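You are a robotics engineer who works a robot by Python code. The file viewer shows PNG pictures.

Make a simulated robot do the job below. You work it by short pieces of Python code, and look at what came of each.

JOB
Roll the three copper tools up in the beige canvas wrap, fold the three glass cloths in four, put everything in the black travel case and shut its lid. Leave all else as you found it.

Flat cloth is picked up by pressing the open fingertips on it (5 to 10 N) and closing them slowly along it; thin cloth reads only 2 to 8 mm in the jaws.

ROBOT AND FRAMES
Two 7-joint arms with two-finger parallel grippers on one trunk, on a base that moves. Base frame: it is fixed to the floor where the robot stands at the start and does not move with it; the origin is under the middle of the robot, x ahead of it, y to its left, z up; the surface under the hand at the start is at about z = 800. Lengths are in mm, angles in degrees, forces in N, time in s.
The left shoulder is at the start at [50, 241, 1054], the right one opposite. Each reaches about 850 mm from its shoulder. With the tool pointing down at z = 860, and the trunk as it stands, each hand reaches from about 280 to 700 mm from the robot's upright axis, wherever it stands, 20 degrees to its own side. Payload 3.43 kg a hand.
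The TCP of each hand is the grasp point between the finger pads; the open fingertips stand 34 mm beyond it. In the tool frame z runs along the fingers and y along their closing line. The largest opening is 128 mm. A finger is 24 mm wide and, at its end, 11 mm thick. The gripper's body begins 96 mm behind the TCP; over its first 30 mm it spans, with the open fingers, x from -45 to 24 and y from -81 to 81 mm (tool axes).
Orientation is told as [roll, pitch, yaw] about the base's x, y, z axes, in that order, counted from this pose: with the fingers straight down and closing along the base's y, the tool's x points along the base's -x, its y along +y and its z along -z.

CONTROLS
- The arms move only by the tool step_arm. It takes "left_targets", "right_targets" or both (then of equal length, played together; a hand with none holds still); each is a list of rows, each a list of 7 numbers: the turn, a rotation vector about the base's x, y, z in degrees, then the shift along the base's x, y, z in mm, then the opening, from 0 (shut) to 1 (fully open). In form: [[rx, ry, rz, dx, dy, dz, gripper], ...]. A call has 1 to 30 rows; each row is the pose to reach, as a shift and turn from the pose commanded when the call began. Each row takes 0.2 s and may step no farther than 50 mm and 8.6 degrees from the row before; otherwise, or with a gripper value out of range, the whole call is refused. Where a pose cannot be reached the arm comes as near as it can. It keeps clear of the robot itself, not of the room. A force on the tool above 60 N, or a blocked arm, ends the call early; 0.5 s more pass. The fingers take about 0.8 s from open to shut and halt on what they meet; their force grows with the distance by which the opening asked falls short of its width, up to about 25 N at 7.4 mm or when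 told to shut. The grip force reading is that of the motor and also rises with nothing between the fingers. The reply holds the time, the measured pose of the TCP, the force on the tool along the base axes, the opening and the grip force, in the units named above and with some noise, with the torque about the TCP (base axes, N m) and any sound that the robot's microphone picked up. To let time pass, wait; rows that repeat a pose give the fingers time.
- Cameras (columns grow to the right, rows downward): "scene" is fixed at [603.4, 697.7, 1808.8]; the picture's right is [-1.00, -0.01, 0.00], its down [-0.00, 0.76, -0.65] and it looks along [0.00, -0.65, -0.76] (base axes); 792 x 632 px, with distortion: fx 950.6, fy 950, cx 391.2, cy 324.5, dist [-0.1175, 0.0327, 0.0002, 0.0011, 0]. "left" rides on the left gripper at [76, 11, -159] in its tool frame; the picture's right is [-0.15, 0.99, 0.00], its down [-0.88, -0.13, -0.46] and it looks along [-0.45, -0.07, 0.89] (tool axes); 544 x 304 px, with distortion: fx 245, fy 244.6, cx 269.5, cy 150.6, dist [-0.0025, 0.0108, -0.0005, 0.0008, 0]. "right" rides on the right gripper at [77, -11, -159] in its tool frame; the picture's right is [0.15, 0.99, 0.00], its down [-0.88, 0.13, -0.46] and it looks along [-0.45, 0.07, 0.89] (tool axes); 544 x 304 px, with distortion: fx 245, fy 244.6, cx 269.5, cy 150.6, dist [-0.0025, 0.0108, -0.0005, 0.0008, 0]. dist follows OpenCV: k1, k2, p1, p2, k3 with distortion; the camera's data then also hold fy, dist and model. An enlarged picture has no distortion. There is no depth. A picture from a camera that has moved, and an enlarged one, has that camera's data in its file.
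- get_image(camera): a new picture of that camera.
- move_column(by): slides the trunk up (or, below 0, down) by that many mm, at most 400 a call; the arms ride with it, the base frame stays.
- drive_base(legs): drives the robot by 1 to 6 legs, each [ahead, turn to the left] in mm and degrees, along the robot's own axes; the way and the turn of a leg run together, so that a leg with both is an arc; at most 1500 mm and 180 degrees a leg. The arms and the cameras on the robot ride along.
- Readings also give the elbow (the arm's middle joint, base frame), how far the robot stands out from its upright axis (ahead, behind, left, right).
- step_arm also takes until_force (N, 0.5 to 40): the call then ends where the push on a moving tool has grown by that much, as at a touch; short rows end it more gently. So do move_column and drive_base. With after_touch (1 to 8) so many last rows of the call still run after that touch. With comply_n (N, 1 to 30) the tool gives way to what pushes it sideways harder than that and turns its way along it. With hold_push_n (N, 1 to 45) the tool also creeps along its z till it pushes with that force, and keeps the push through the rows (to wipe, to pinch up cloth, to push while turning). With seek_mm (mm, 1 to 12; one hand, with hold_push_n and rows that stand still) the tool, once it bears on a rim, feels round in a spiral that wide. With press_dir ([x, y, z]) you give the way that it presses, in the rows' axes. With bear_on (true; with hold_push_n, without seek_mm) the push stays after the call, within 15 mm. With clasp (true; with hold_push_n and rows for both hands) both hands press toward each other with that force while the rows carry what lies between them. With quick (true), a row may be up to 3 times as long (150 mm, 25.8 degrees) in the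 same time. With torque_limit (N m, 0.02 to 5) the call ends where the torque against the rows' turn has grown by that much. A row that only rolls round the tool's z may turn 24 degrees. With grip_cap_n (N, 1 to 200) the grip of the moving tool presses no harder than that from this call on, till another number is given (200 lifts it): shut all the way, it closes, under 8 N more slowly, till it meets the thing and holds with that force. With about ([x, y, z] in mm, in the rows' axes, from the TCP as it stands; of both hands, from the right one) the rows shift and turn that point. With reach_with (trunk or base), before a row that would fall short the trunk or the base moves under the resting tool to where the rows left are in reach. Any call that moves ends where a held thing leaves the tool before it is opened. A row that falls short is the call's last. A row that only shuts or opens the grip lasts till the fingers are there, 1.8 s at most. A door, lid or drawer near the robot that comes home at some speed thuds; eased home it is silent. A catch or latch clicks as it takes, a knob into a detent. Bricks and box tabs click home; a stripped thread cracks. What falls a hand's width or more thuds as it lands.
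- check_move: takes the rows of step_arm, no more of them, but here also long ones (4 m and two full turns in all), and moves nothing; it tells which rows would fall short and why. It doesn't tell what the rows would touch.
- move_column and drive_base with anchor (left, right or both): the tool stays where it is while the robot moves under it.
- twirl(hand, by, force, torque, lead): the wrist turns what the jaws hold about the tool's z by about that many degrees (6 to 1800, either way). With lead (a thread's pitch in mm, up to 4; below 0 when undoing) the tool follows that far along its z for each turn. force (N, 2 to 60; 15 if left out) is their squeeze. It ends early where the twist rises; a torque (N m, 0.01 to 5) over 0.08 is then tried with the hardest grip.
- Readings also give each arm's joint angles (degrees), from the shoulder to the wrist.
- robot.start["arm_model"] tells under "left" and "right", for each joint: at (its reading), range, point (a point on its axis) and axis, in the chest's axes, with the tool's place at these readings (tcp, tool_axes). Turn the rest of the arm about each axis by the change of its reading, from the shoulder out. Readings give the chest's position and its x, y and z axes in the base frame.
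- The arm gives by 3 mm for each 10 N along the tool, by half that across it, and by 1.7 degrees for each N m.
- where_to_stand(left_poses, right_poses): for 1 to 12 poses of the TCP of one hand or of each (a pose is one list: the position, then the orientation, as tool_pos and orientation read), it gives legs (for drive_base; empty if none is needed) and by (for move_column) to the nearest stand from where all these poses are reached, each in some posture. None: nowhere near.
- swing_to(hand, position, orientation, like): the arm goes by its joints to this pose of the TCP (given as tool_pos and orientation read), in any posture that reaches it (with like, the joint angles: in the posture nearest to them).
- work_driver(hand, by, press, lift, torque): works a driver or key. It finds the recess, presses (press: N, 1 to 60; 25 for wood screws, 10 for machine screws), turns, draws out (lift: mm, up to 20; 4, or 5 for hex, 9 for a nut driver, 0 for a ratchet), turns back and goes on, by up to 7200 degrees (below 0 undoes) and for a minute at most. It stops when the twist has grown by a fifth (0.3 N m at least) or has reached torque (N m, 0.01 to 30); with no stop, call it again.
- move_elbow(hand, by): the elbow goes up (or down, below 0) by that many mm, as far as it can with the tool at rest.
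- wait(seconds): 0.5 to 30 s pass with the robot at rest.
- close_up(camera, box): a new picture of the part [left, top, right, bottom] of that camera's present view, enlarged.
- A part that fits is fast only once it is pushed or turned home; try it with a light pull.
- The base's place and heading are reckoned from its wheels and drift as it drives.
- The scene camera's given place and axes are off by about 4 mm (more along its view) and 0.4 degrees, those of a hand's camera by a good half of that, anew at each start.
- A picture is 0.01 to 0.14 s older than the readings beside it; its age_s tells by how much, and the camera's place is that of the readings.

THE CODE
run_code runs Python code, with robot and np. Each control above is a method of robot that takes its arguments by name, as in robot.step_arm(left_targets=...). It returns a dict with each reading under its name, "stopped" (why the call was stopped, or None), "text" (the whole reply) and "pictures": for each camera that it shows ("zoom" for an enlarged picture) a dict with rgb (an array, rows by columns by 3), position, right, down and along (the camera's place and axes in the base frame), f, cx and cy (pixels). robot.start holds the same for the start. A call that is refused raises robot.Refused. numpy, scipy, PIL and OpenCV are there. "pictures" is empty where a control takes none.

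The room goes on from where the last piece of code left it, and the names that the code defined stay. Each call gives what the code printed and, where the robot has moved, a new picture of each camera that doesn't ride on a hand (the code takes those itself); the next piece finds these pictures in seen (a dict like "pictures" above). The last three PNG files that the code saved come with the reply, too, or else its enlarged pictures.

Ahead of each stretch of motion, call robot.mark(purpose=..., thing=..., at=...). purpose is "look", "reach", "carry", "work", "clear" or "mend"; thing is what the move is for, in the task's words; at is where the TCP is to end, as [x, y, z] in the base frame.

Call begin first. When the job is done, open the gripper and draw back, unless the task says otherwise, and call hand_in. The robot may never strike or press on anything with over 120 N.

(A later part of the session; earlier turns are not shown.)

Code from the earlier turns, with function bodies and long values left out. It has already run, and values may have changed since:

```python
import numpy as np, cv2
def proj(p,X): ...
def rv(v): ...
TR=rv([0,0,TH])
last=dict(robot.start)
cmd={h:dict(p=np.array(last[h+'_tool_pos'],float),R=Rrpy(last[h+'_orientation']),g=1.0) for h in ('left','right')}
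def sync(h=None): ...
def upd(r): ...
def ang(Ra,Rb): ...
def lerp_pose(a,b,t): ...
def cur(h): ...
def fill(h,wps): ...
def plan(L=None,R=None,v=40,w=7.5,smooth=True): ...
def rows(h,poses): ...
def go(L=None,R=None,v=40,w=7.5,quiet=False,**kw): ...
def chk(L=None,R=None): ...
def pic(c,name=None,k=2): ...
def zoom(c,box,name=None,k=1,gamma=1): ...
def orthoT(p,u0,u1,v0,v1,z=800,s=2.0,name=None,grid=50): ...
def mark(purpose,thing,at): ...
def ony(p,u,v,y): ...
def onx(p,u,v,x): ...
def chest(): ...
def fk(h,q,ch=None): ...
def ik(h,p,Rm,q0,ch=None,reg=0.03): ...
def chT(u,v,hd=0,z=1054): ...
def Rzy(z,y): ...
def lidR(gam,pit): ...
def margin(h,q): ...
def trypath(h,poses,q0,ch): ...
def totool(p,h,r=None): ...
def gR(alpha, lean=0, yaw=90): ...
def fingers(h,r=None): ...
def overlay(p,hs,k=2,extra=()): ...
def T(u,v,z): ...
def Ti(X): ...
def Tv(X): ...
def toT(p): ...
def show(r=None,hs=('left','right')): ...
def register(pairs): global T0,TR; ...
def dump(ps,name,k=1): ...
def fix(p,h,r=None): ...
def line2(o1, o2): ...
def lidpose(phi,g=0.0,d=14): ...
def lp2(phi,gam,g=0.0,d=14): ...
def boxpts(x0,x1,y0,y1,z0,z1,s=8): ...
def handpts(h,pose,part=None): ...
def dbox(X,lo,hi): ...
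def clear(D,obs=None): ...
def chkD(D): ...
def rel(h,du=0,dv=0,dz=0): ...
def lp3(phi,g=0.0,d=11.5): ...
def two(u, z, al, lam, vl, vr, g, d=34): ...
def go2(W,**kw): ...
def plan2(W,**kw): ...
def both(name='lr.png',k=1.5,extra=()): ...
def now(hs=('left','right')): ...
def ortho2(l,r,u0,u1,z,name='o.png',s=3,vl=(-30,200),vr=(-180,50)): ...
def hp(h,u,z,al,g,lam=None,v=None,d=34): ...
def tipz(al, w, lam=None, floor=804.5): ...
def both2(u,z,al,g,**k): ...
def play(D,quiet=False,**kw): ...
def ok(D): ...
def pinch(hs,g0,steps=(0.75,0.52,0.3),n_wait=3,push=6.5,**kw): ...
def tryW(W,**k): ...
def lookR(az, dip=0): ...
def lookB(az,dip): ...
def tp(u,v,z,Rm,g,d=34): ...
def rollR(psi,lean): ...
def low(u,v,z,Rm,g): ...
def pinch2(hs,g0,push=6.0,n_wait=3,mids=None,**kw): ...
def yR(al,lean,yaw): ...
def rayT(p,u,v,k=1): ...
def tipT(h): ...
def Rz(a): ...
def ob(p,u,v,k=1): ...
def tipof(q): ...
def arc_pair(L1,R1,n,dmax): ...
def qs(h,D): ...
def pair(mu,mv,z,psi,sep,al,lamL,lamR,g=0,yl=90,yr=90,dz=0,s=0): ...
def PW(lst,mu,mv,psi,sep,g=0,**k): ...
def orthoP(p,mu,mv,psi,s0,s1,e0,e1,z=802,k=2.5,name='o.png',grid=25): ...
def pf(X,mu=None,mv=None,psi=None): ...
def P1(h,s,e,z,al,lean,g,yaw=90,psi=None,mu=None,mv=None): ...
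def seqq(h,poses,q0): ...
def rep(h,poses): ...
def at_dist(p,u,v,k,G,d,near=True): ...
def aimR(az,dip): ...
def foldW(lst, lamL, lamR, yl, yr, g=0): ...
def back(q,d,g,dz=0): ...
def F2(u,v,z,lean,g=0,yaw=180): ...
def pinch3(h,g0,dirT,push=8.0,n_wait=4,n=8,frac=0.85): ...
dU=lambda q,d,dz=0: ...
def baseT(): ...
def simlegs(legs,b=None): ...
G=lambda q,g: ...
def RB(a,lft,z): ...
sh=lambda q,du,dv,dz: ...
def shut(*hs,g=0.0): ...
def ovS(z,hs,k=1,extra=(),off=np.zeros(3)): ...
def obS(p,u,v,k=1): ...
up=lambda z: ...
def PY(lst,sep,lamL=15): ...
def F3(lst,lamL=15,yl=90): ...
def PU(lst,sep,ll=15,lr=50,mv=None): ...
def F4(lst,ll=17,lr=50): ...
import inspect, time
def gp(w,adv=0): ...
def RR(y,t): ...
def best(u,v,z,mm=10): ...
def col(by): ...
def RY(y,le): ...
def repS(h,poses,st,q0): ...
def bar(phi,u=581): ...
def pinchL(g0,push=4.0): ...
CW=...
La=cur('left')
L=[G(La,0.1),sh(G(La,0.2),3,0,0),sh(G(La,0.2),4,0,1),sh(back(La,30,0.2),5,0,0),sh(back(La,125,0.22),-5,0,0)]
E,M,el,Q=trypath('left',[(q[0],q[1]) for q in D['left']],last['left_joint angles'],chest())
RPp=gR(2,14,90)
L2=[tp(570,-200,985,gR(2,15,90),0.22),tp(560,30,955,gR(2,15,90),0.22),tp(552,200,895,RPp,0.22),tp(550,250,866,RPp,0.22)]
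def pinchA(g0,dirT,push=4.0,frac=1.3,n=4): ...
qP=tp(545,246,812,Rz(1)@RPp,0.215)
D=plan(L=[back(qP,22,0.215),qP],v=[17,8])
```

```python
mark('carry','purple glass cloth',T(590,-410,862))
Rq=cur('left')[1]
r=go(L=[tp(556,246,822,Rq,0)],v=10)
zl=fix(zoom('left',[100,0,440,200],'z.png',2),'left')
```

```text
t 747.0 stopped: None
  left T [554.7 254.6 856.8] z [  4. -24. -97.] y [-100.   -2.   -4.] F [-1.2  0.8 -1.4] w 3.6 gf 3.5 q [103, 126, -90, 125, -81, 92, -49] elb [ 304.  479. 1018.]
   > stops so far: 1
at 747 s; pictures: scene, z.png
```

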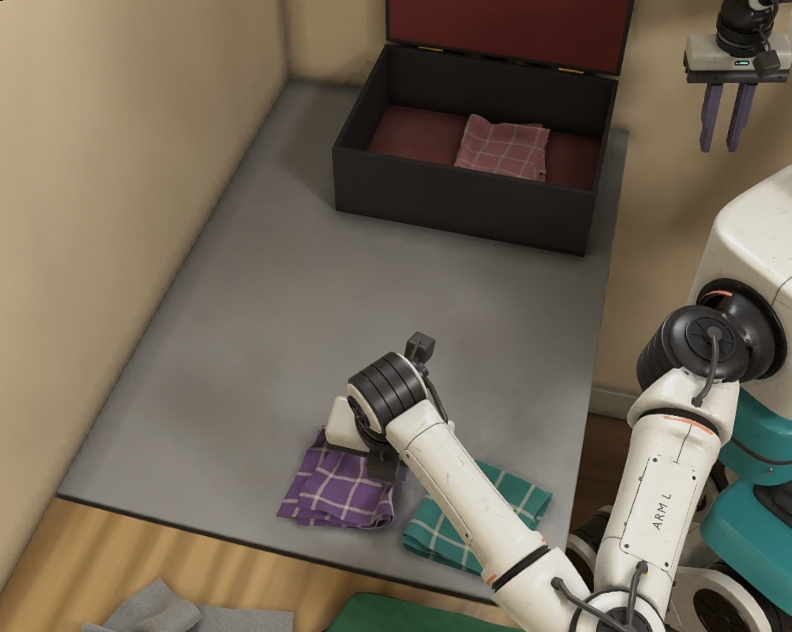

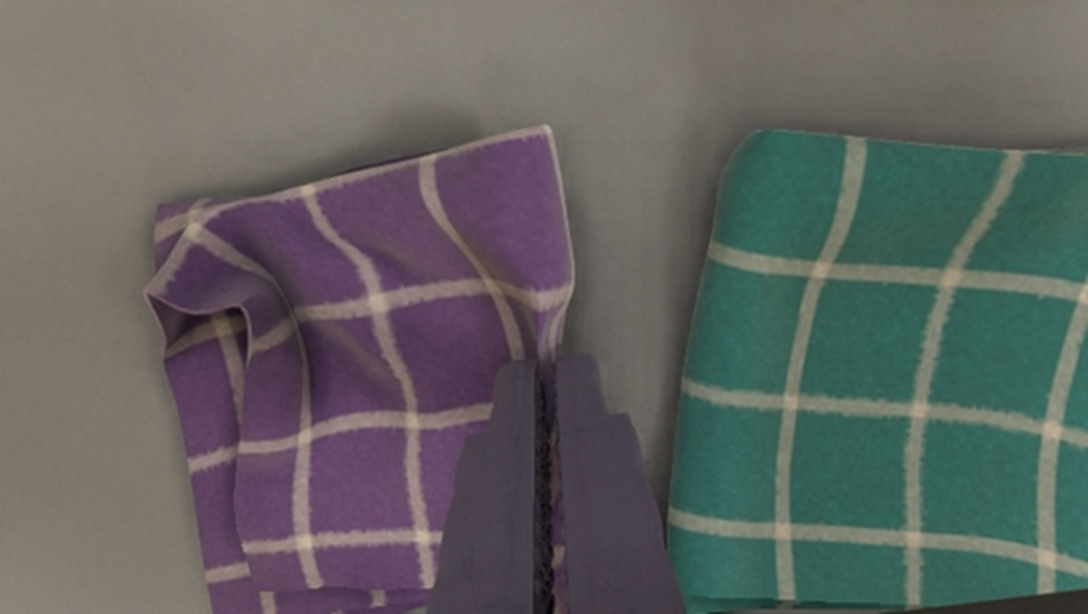

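```python
mark('mend','purple glass cloth',T(553,253,840))
r=go(L=[tp(554,245.5,804.5,Rq,0)],v=9,quiet=True)
r=upd(robot.step_arm(left_targets=[[0,0,0,0,0,0,0.11]])); cmd['left']['g']=0.11; show(r,('left',))
r=shut('left'); time.sleep(0.5)
zl=fix(zoom('left',[100,0,440,200],'z.png',2),'left')
```

```text
t 748.4 stopped: None
  left T [552.  253.5 839.5] z [  4. -24. -97.] y [-100.   -2.   -4.] F [-1.3 -1.2  2.6] w 13.9 gf 0.1 q [102, 127, -93, 126, -83, 89, -50] elb [ 298.  479. 1018.]
   > stops so far: 1
t 749.4 stopped: None
  left T [552.9 253.7 839.5] z [  4. -24. -97.] y [-100.   -2.   -4.] F [-1.8 -0.6  2.3] w 3.2 gf 25.5 q [102, 127, -93, 126, -83, 89, -50] elb [ 299.  479. 1019.]
   > stops so far: 1
at 749 s; pictures: scene, z.png
```

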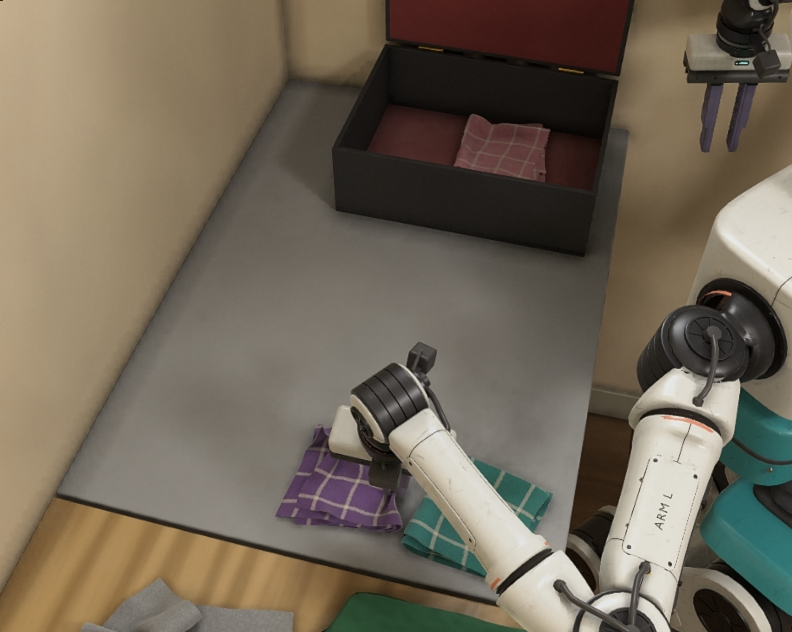

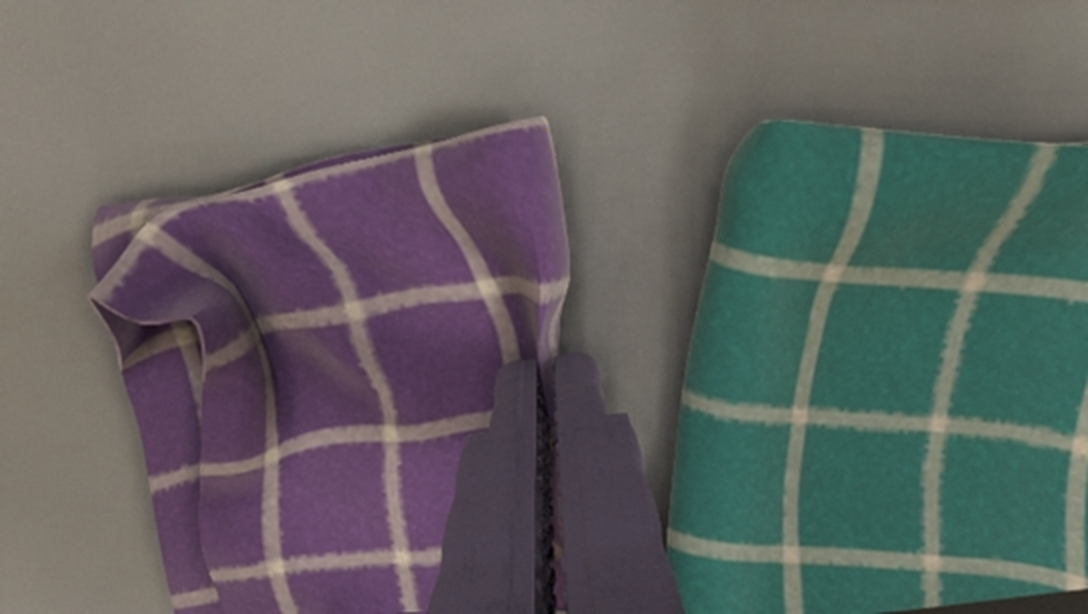

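```python
mark('carry','purple glass cloth',T(590,-410,862))
L=[tp(560,244,830,Rq,0),tp(585,215,900,gR(3,15,90),0),tp(610,130,985,gR(5,16,90),0),tp(630,20,1040,gR(7,17,90),0)]
D=plan(L=L,v=[12,20,26,28]); clear(D); qs('left',D)
if ok(D):
    r=play(D); time.sleep(1.5)
    l=fix(pic('left','l.png',2),'left'); c=proj(toT(pic('scene')),np.array([630,20,980.]))[0]; zs=zoom('scene',[c[0]-100,c[1]-90,c[0]+100,c[1]+90],'z.png',1.3)
```

```text
17 rows {'hands': (374.0, 16), 'lf-table': (9.7, 0)}
left 0.0 4.9 [111.  70. -69. 100. -75. 110. -15.] [ 529.  321. 1106.]
t 753.4 stopped: None
  left T [ 625.7   29.8 1074.1] z [ 12. -29. -95.] y [-99.  -0. -12.] F [ 0.  -0.4 -0.8] w 3.2 gf 25.3 q [109, 70, -66, 100, -76, 111, -15] elb [ 531.  319. 1105.]
   > stops so far: 1
at 754 s; pictures: scene, l.png, z.png
```

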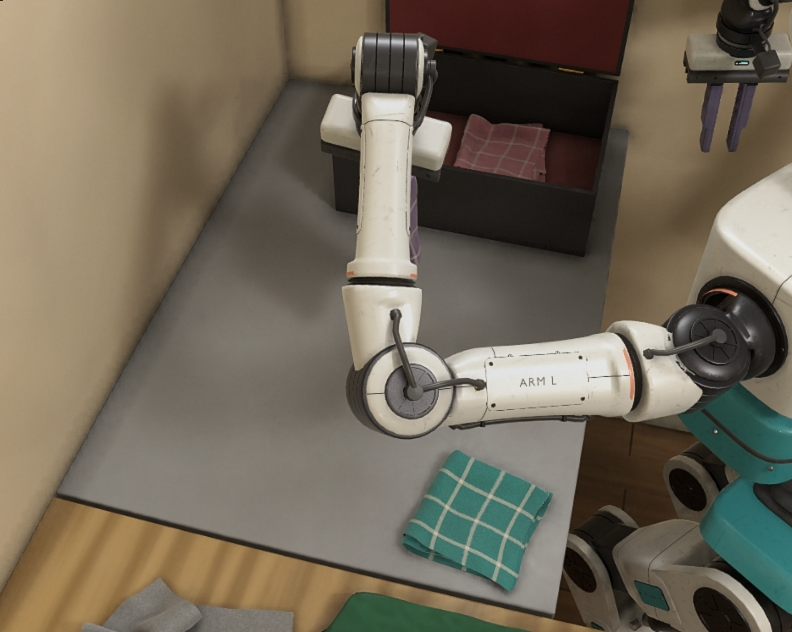

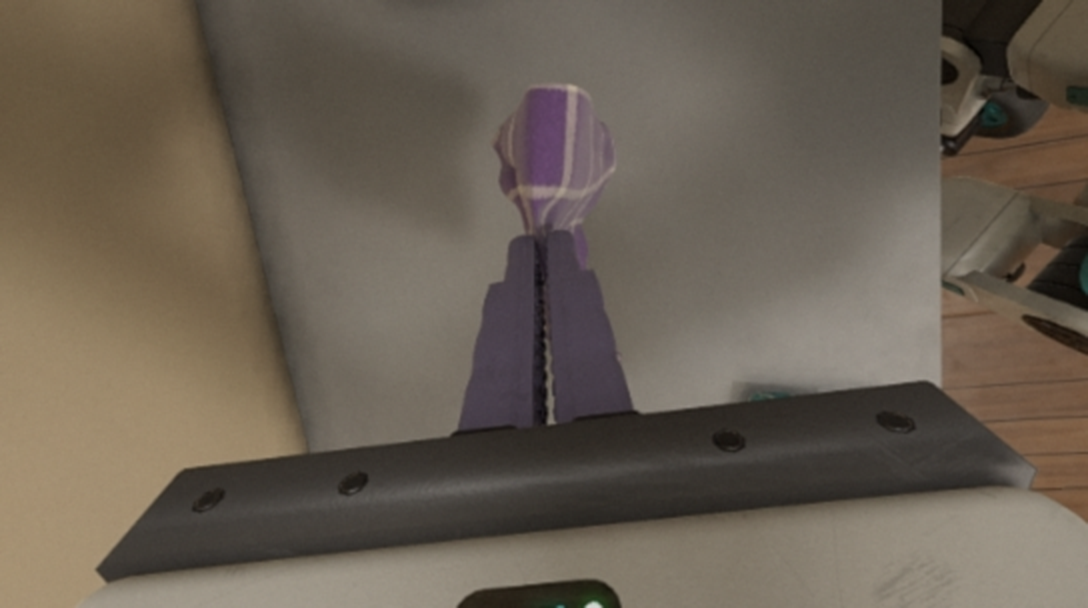

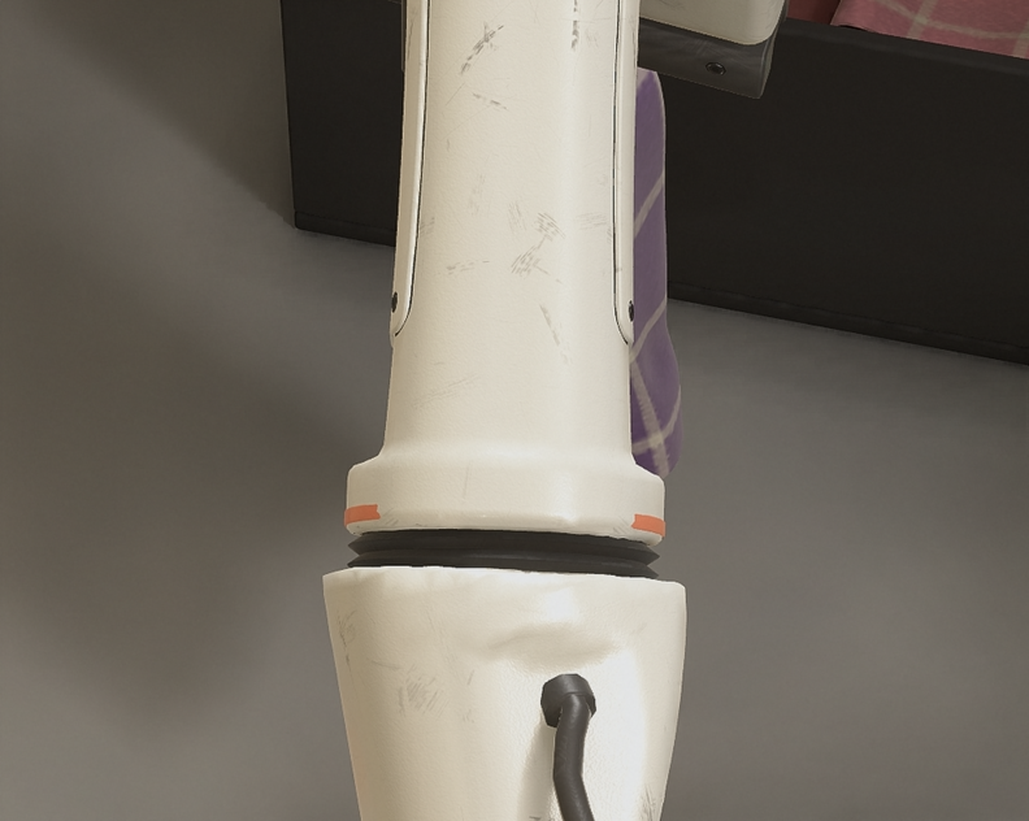

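```python
VV=-408
L=[tp(665,-130,1080,gR(12,19,90),0),tp(708,-310,1080,gR(19,22,90),0),tp(724,-390,1040,gR(22,23,90),0),tp(726,VV,985,gR(22,23,90),0)]
D=plan(L=L,v=[35,35,24,16]); clear(D,CW); qs('left',D)
if ok(D):
    r=play(D); time.sleep(2)
    l,rr=both(); zs=zoom('scene',[300,0,500,180],'z.png',1.3,0.7)
```

```text
19 rows {'hands': (279.5, 18)}
left 8.7 5.4 [ 104.   -8.  -79.    8. -101.   72.  -39.] [ 446.  -64. 1135.]
left hand would fall short: row 14, 15, 16, 17, 18, 19 (row 14: the arm is stretched; short by 12.0 mm and 0.0 degrees; the last pose is in reach with the trunk moved by 100.0 mm; with reach_with the robot looks for a place from which the rows are in reach)
at 754 s; pictures: scene
```

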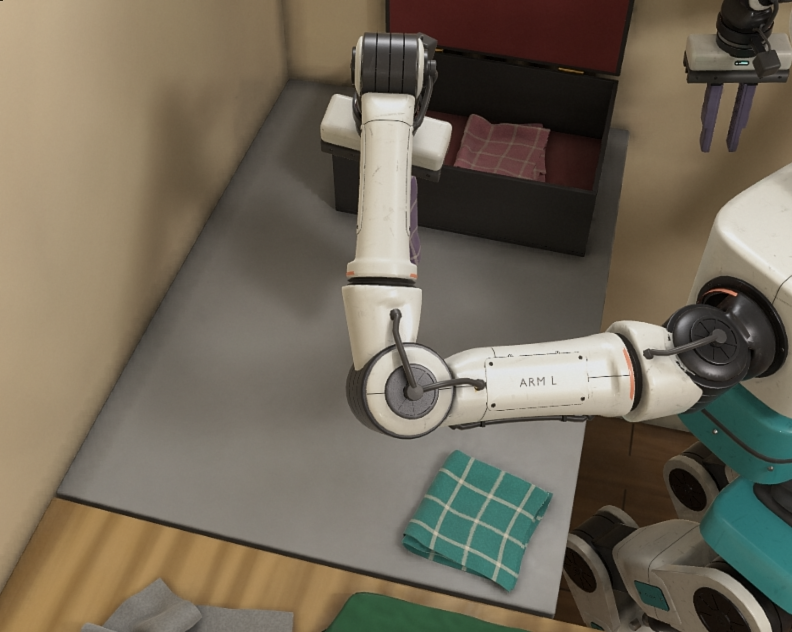

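```python
L=[tp(665,-130,1078,gR(15,20,90),0),tp(705,-310,1075,gR(26,25,90),0),tp(720,-388,1035,gR(31,26,90),0),tp(723,VV,985,gR(31,25,90),0)]
D=plan(L=L,v=[35,35,24,16]); clear(D,CW); qs('left',D)
if ok(D):
    r=play(D); time.sleep(2)
    l,rr=both(); zs=zoom('scene',[300,0,500,180],'z.png',1.3,0.7)
```

```text
19 rows {'hands': (234.6, 18)}
left 0.0 5.9 [ 101.    4.  -82.   37. -111.   71.  -23.] [ 495.  -21. 1121.]
t 758.3 stopped: None
  left T [ 707.4 -393.4 1012.4] z [ 47. -43. -77.] y [-85.   0. -52.] F [-0.3 -1.7  0.2] w 3.2 gf 25.1 q [102, 4, -82, 37, -110, 71, -23] elb [ 496.  -20. 1120.]
   > stops so far: 1
at 759 s; pictures: scene, lr.png, z.png
```

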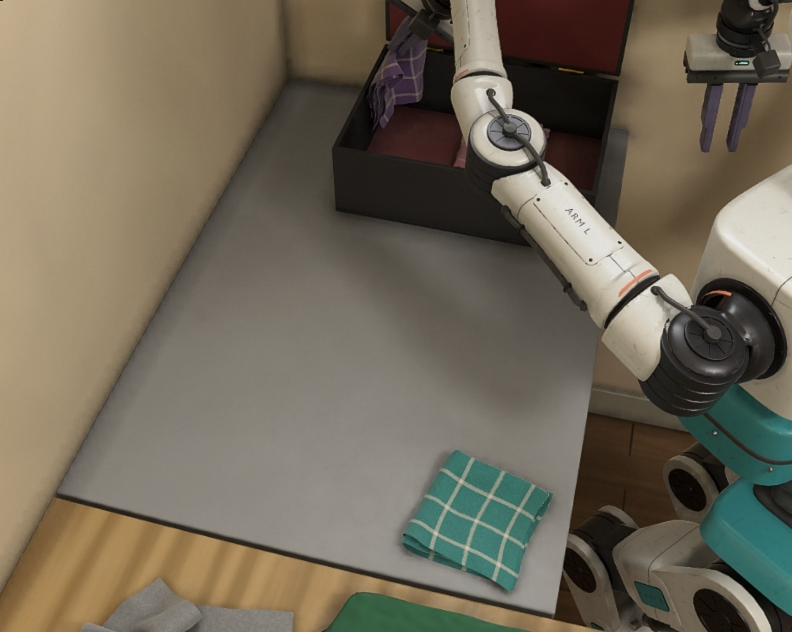

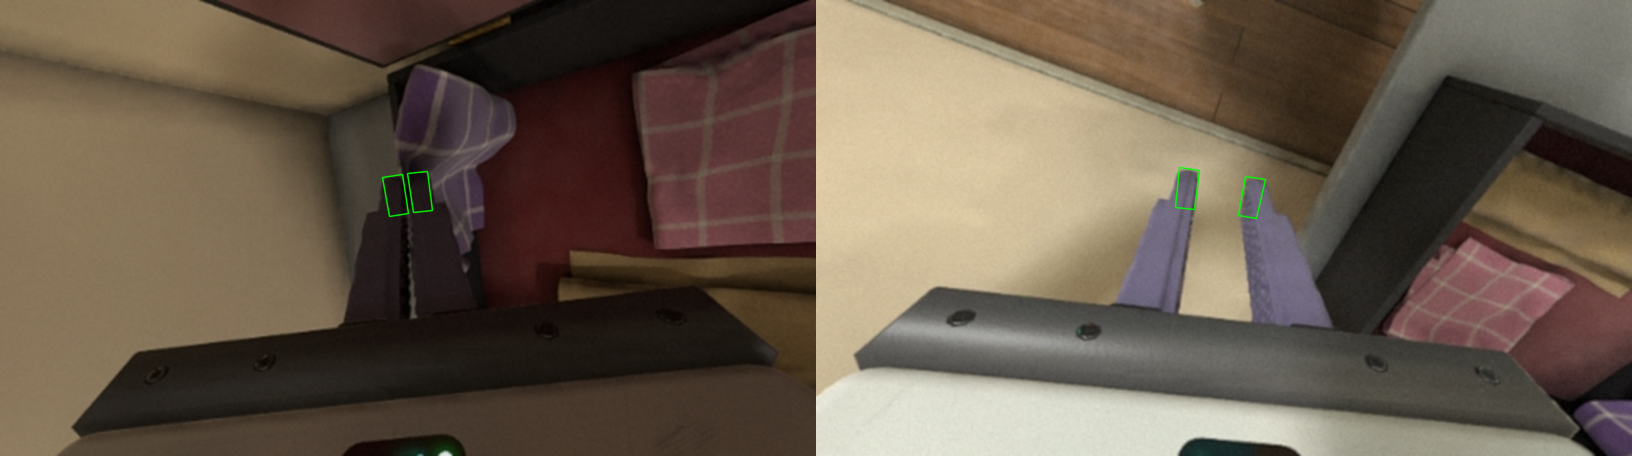

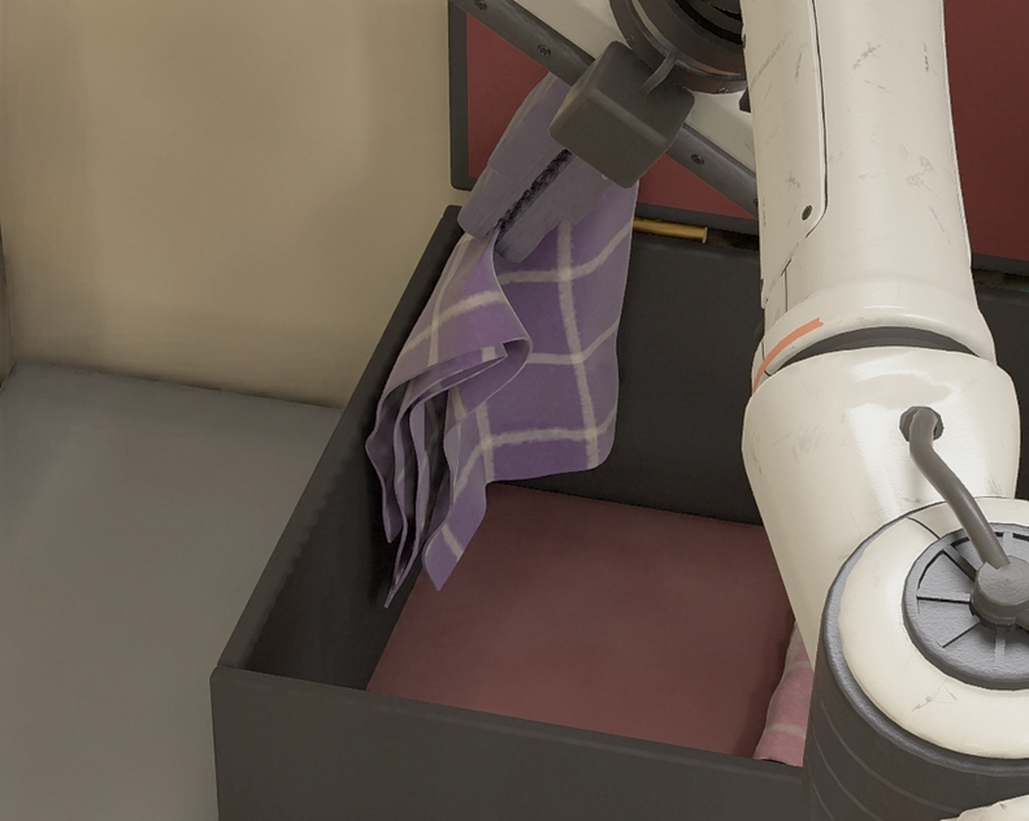

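```python
VV=-412
L=[tp(722,VV,958,gR(28,24,90),0),tp(688,VV,940,gR(22,22,90),0),tp(645,VV,915,gR(16,20,90),0),tp(608,VV,882,gR(14,18,90),0),tp(588,VV,858,gR(14,17,90),0),tp(578,VV,842,gR(16,17,90),0)]
D=plan(L=L,v=[14,12,14,14,11,7]); clear(D,CW); qs('left',D)
if ok(D):
    r=play(D); time.sleep(1)
    l,rr=both(); zs=zoom('scene',[330,40,530,200],'z.png',1.3,0.7)
```

```text
19 rows {'hands': (146.0, 18), 'lf-far': (46.7, 1), 'lb-lid': (45.4, 18), 'lf-floor': (27.6, 18)}
left 0.0 22.3 [  91.    2.  -84.   53. -109.   78.   -1.] [ 492.  -34. 1063.]
t 763.0 stopped: None
  left T [ 568.8 -402.4  874.2] z [ 26. -29. -92.] y [-96.   0. -27.] F [0.6 0.6 1.2] w 3.2 gf 25.1 q [92, 1, -84, 52, -108, 78, -1] elb [ 491.  -35. 1065.]
   > stops so far: 1
at 763 s; pictures: scene, lr.png, z.png
```

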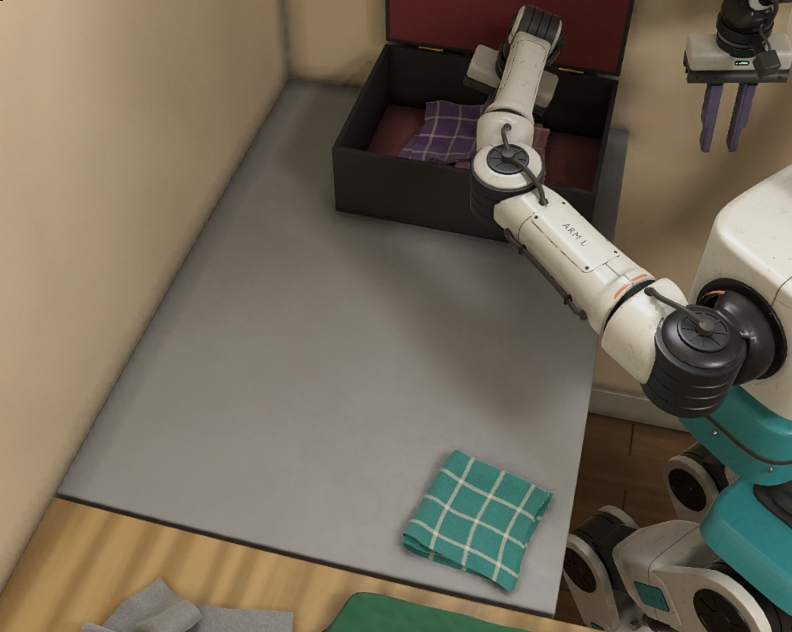

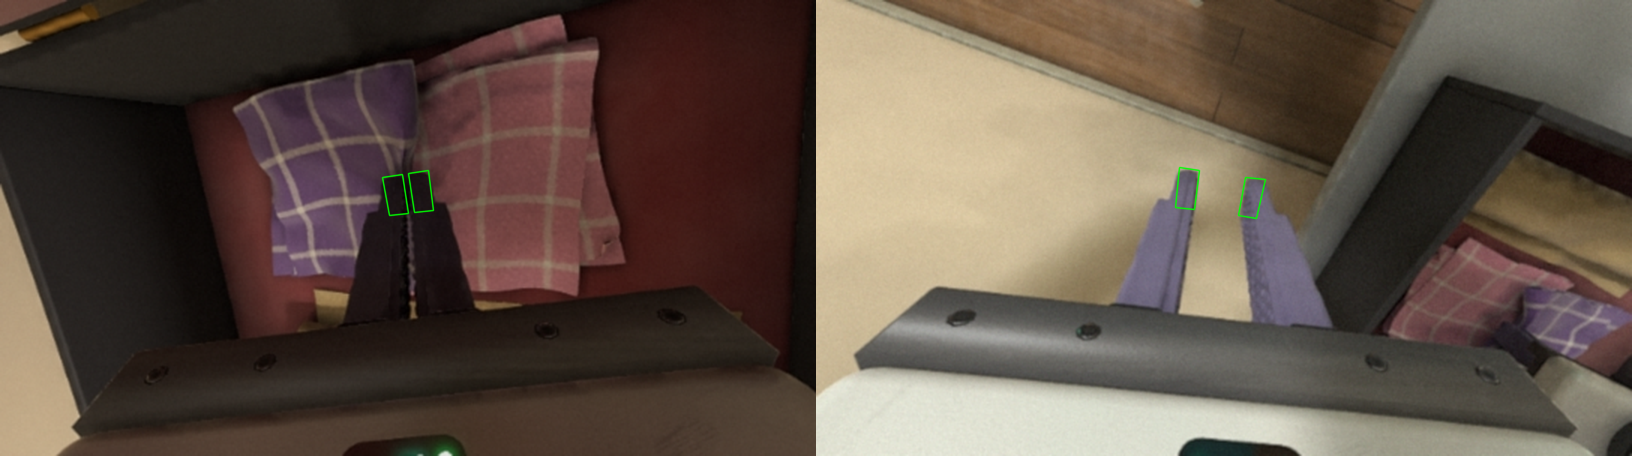

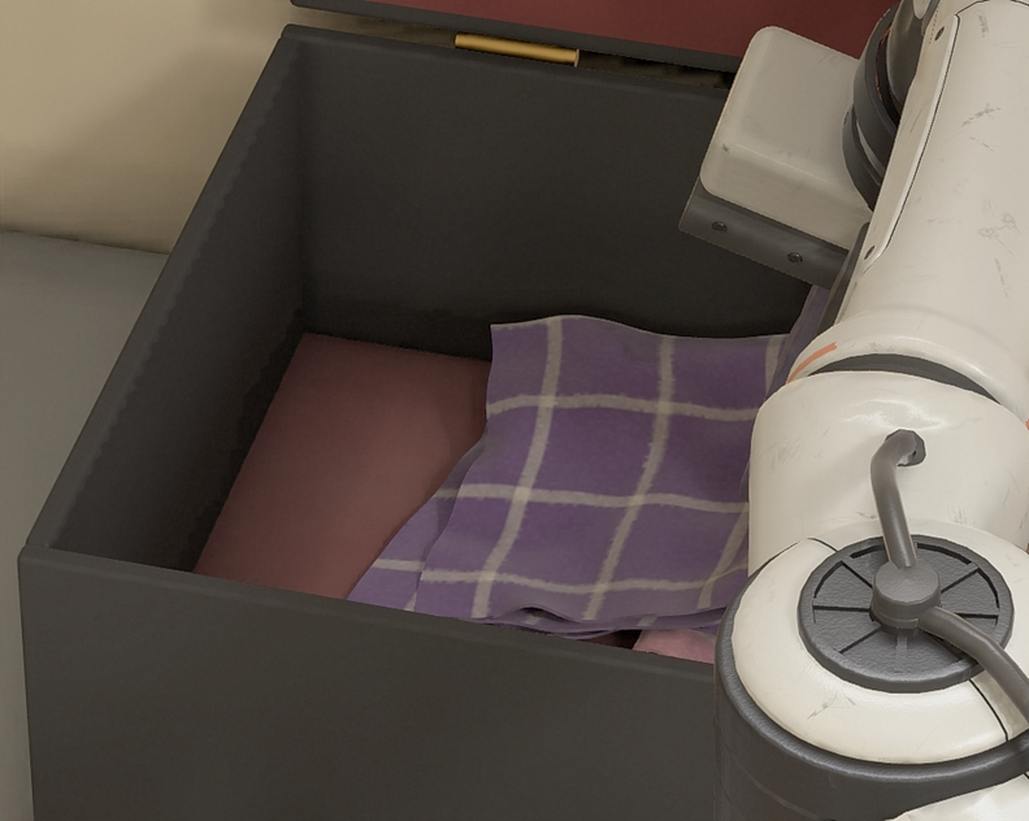

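```python
La=cur('left')
L=[G(La,0.1),sh(G(La,0.19),-3,0,1),sh(G(La,0.19),-4,0,2),sh(back(La,30,0.19),-4,0,0),tp(585,-372,950,gR(8,17,90),0.215)]
D=plan(L=L,v=[10,10,10,15,30]); clear(D,CW)
if ok(D):
    mark('clear','purple glass cloth',L[-1][0]); r=play(D); time.sleep(1)
    l=fix(pic('left'),'left'); zl=fix(zoom('left',[110,0,430,180],'z.png',2.2,0.7),'left')
    orthoT(zl,440,760,-520,-300,820,3.4,'o.png',20)
    zr=zoom('right',[370,130,544,260],'r.png',2,0.7)
```

```text
9 rows {'hands': (132.4, 4), 'lf-floor': (25.2, 1), 'lb-lid': (45.4, 2)}
t 766.0 stopped: None
  left T [ 580.1 -362.   983.6] z [ 13. -29. -95.] y [-99.   0. -14.] F [-0.6 -2.  -1.6] w 27.2 gf 0.1 q [100, 6, -76, 50, -97, 90, -7] elb [ 504.  -10. 1116.]
   > stops so far: 1
at 766 s; pictures: scene, z.png, o.png, r.png
```

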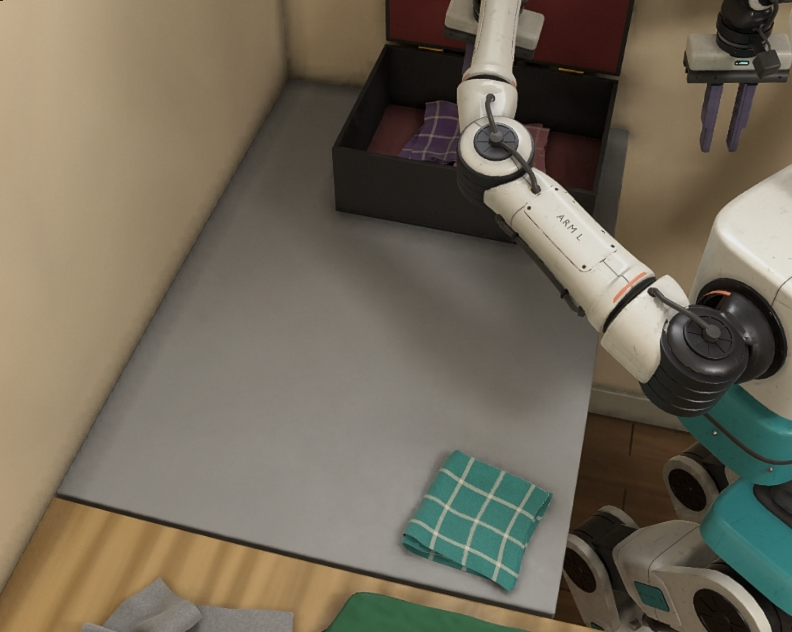

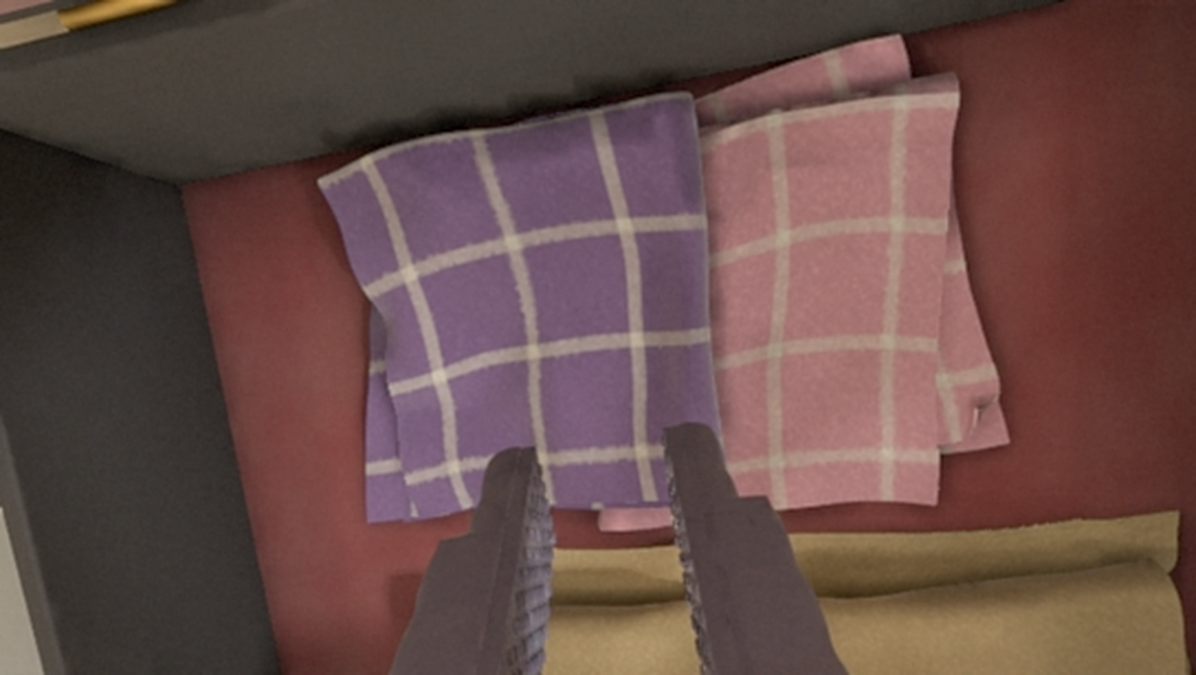

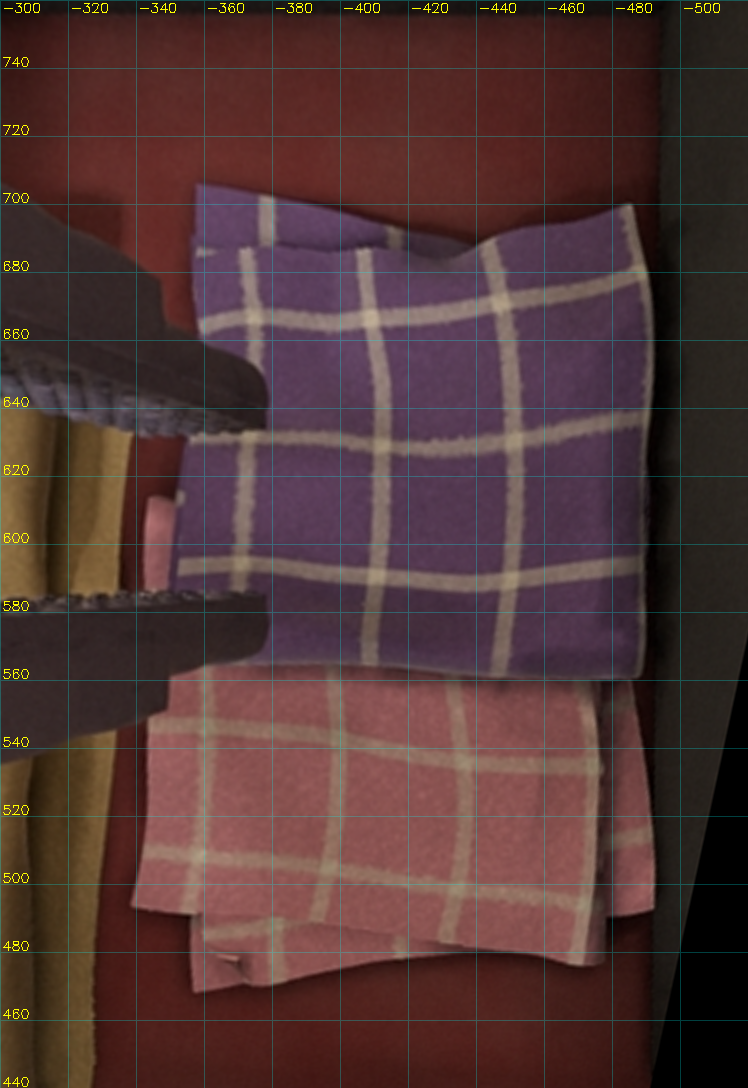

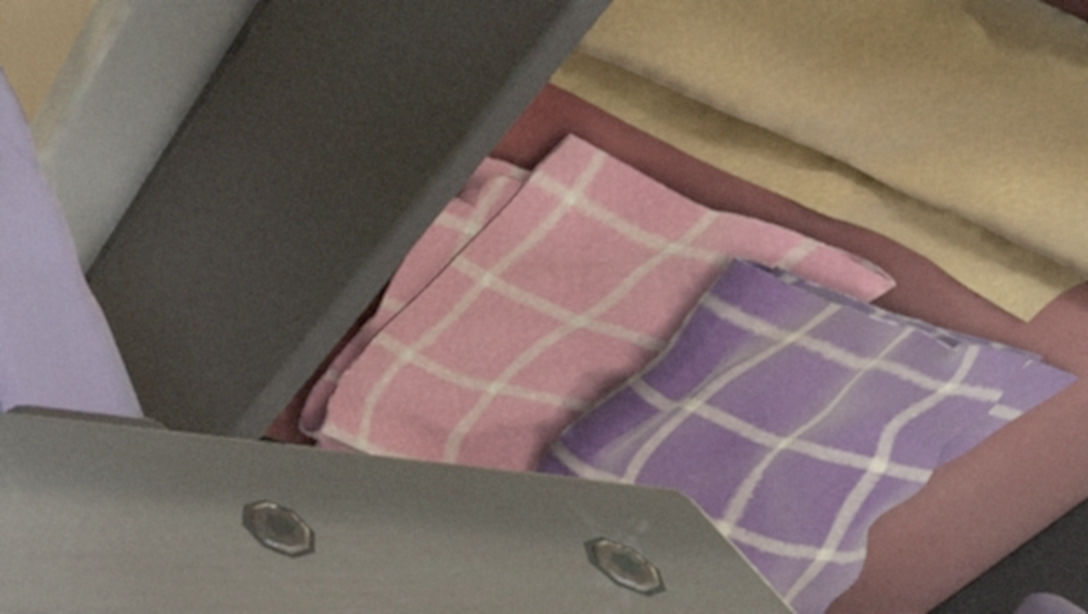

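```python
RPt=Rz(-12)@gR(0,15,90)
L2=[tp(565,-200,985,gR(4,17,90),0.215),tp(545,30,950,Rz(-4)@gR(2,17,90),0.215),tp(520,200,890,Rz(-10)@gR(0,16,90),0.215),tp(511,268,856,RPt,0.215)]
D=plan(L=L2,v=[42,45,35,20]); clear(D); qs('left',D)
if ok(D):
    mark('reach','teal glass cloth',T(509,267,840)); r=play(D)
    l=fix(pic('left'),'left'); zl=fix(zoom('left',[180,0,520,200]),'left')
    orthoT(zl,350,570,160,360,812,4,'o.png',20); zs=zoom('scene',[350,50,620,230],'z.png',1.4,0.7)
```

```text
21 rows {'hands': (184.5, 0), 'lf-case': (27.4, 0), 'lf-table': (52.9, 20)}
left 0.0 14.6 [ 96. 131. -79. 125. -70.  98. -65.] [ 275.  483. 1040.]
t 770.7 stopped: None
  left T [512.9 277.1 889.7] z [ -5. -25. -97.] y [-98.  20.  -0.] F [ 0.5 -0.7  0.6] w 27.2 gf 0.1 q [93, 132, -78, 125, -69, 96, -66] elb [ 271.  483. 1050.]
   > stops so far: 1
at 771 s; pictures: scene, o.png, z.png
```

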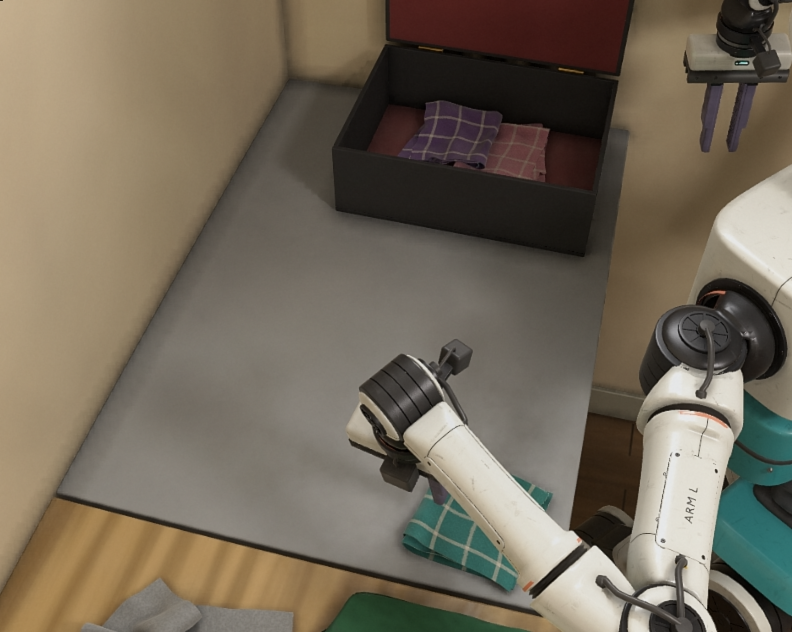

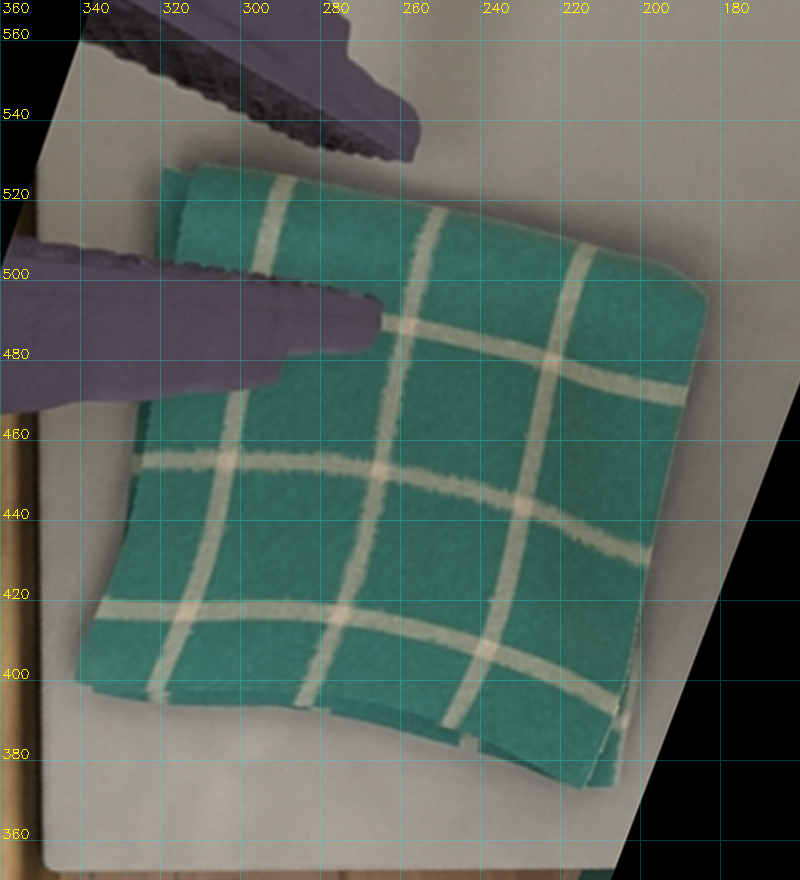

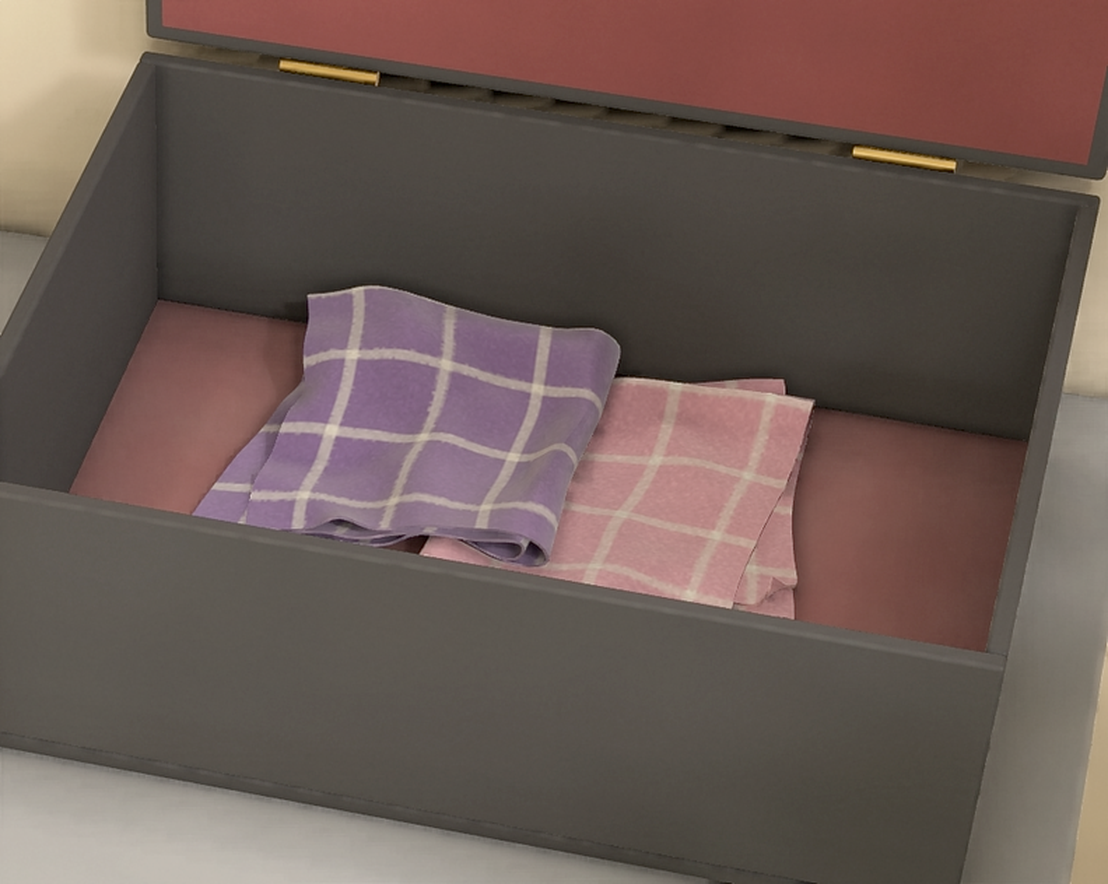

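```python
def pinchA(g0,dirT,push=4.0,frac=1.3,n=4,w1=15.0):
    w0=128*g0; d=TR@np.array(dirT,float); rw=[[0,0,0,0,0,0,float(g0)]]*3
    for i in list(range(1,n+1))+[n]:
        w=w0+(w1-w0)*i/n; rw.append([0,0,0,*map(float,d*(w0-w)/2*frac),float(w/128)])
    r=upd(robot.step_arm(left_targets=rw,hold_push_n=push,press_dir=[0,0,-1])); show(r,('left',))
    sync('left'); cmd['left']['p']=cmd['left']['p']+np.array([0,0,-2.0]); cmd['left']['g']=w1/128
    return shut('left')
qP=tp(509,258.5,812,RPt,0.215)
D=plan(L=[back(qP,20,0.215),qP],v=[15,8])
if ok(D):
    r=play(D,quiet=True); r=pinchA(0.215,(-0.978,0.208,0),frac=1.5,n=3); time.sleep(0.5)
    zl=fix(zoom('left',[180,0,520,200],'z.png',2),'left')
```

```text
t 773.8 stopped: None
  left T [501.9 268.8 839.3] z [ -5. -25. -97.] y [-98.  20.  -1.] F [-0.6  1.3  0.6] w 14.3 gf 0.5 q [93, 134, -88, 130, -76, 88, -66] elb [ 258.  484. 1045.]
   > stops so far: 1
t 775.3 stopped: None
  left T [501.7 268.3 840.1] z [ -5. -25. -97.] y [-98.  20.  -0.] F [ 1.7 -0.4  3.6] w 7.1 gf 22.7 q [93, 134, -88, 130, -75, 88, -66] elb [ 258.  484. 1045.]
   > stops so far: 1
at 775 s; pictures: scene, z.png
```

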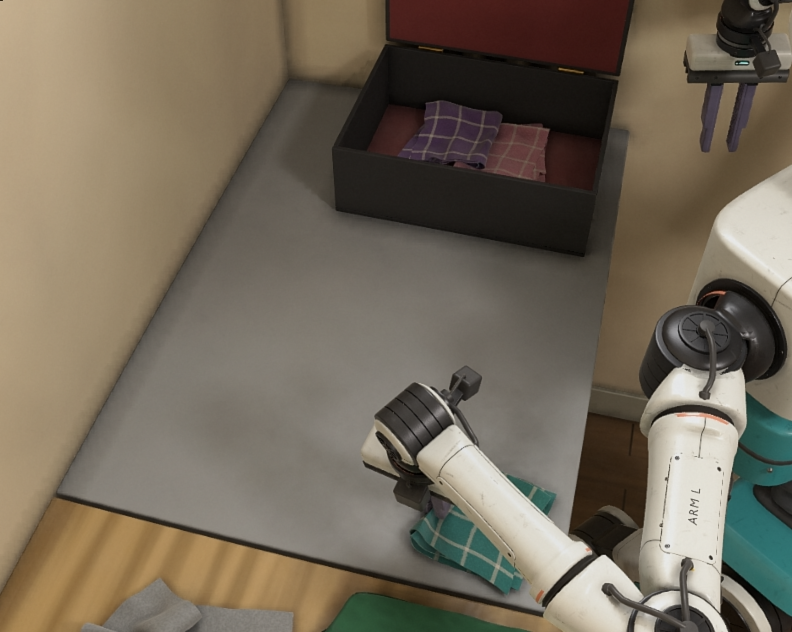

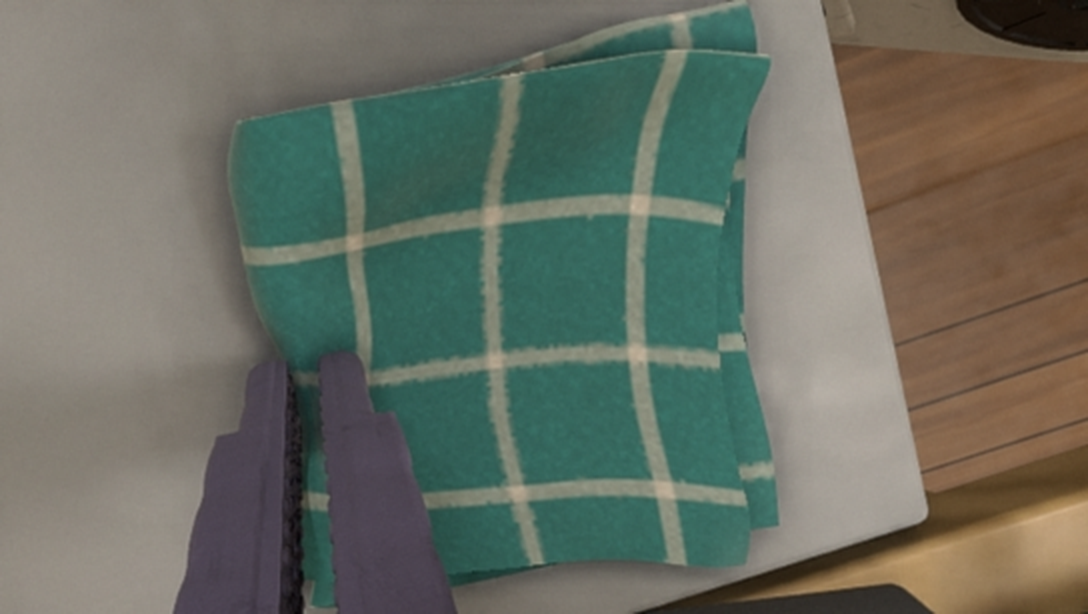

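```python
mark('carry','teal glass cloth',T(548,-410,875))
t_=tipT('left'); r=go(L=[tp(t_[0]-2,t_[1],830,RPt,0)],v=9)
zl=fix(zoom('left',[180,0,520,200]),'left'); z2=zoom('left',[235,95,325,185]); dump([up(zl),z2['rgb']],'z.png')
```

```text
t 776.3 stopped: None
  left T [499.6 268.8 863.8] z [ -6. -25. -97.] y [-98.  21.   1.] F [ 0.5 -1.4  0.4] w 2.2 gf 10.4 q [92, 134, -83, 129, -72, 92, -66] elb [ 260.  483. 1049.]
   > stops so far: 1
at 776 s; pictures: scene, z.png
```

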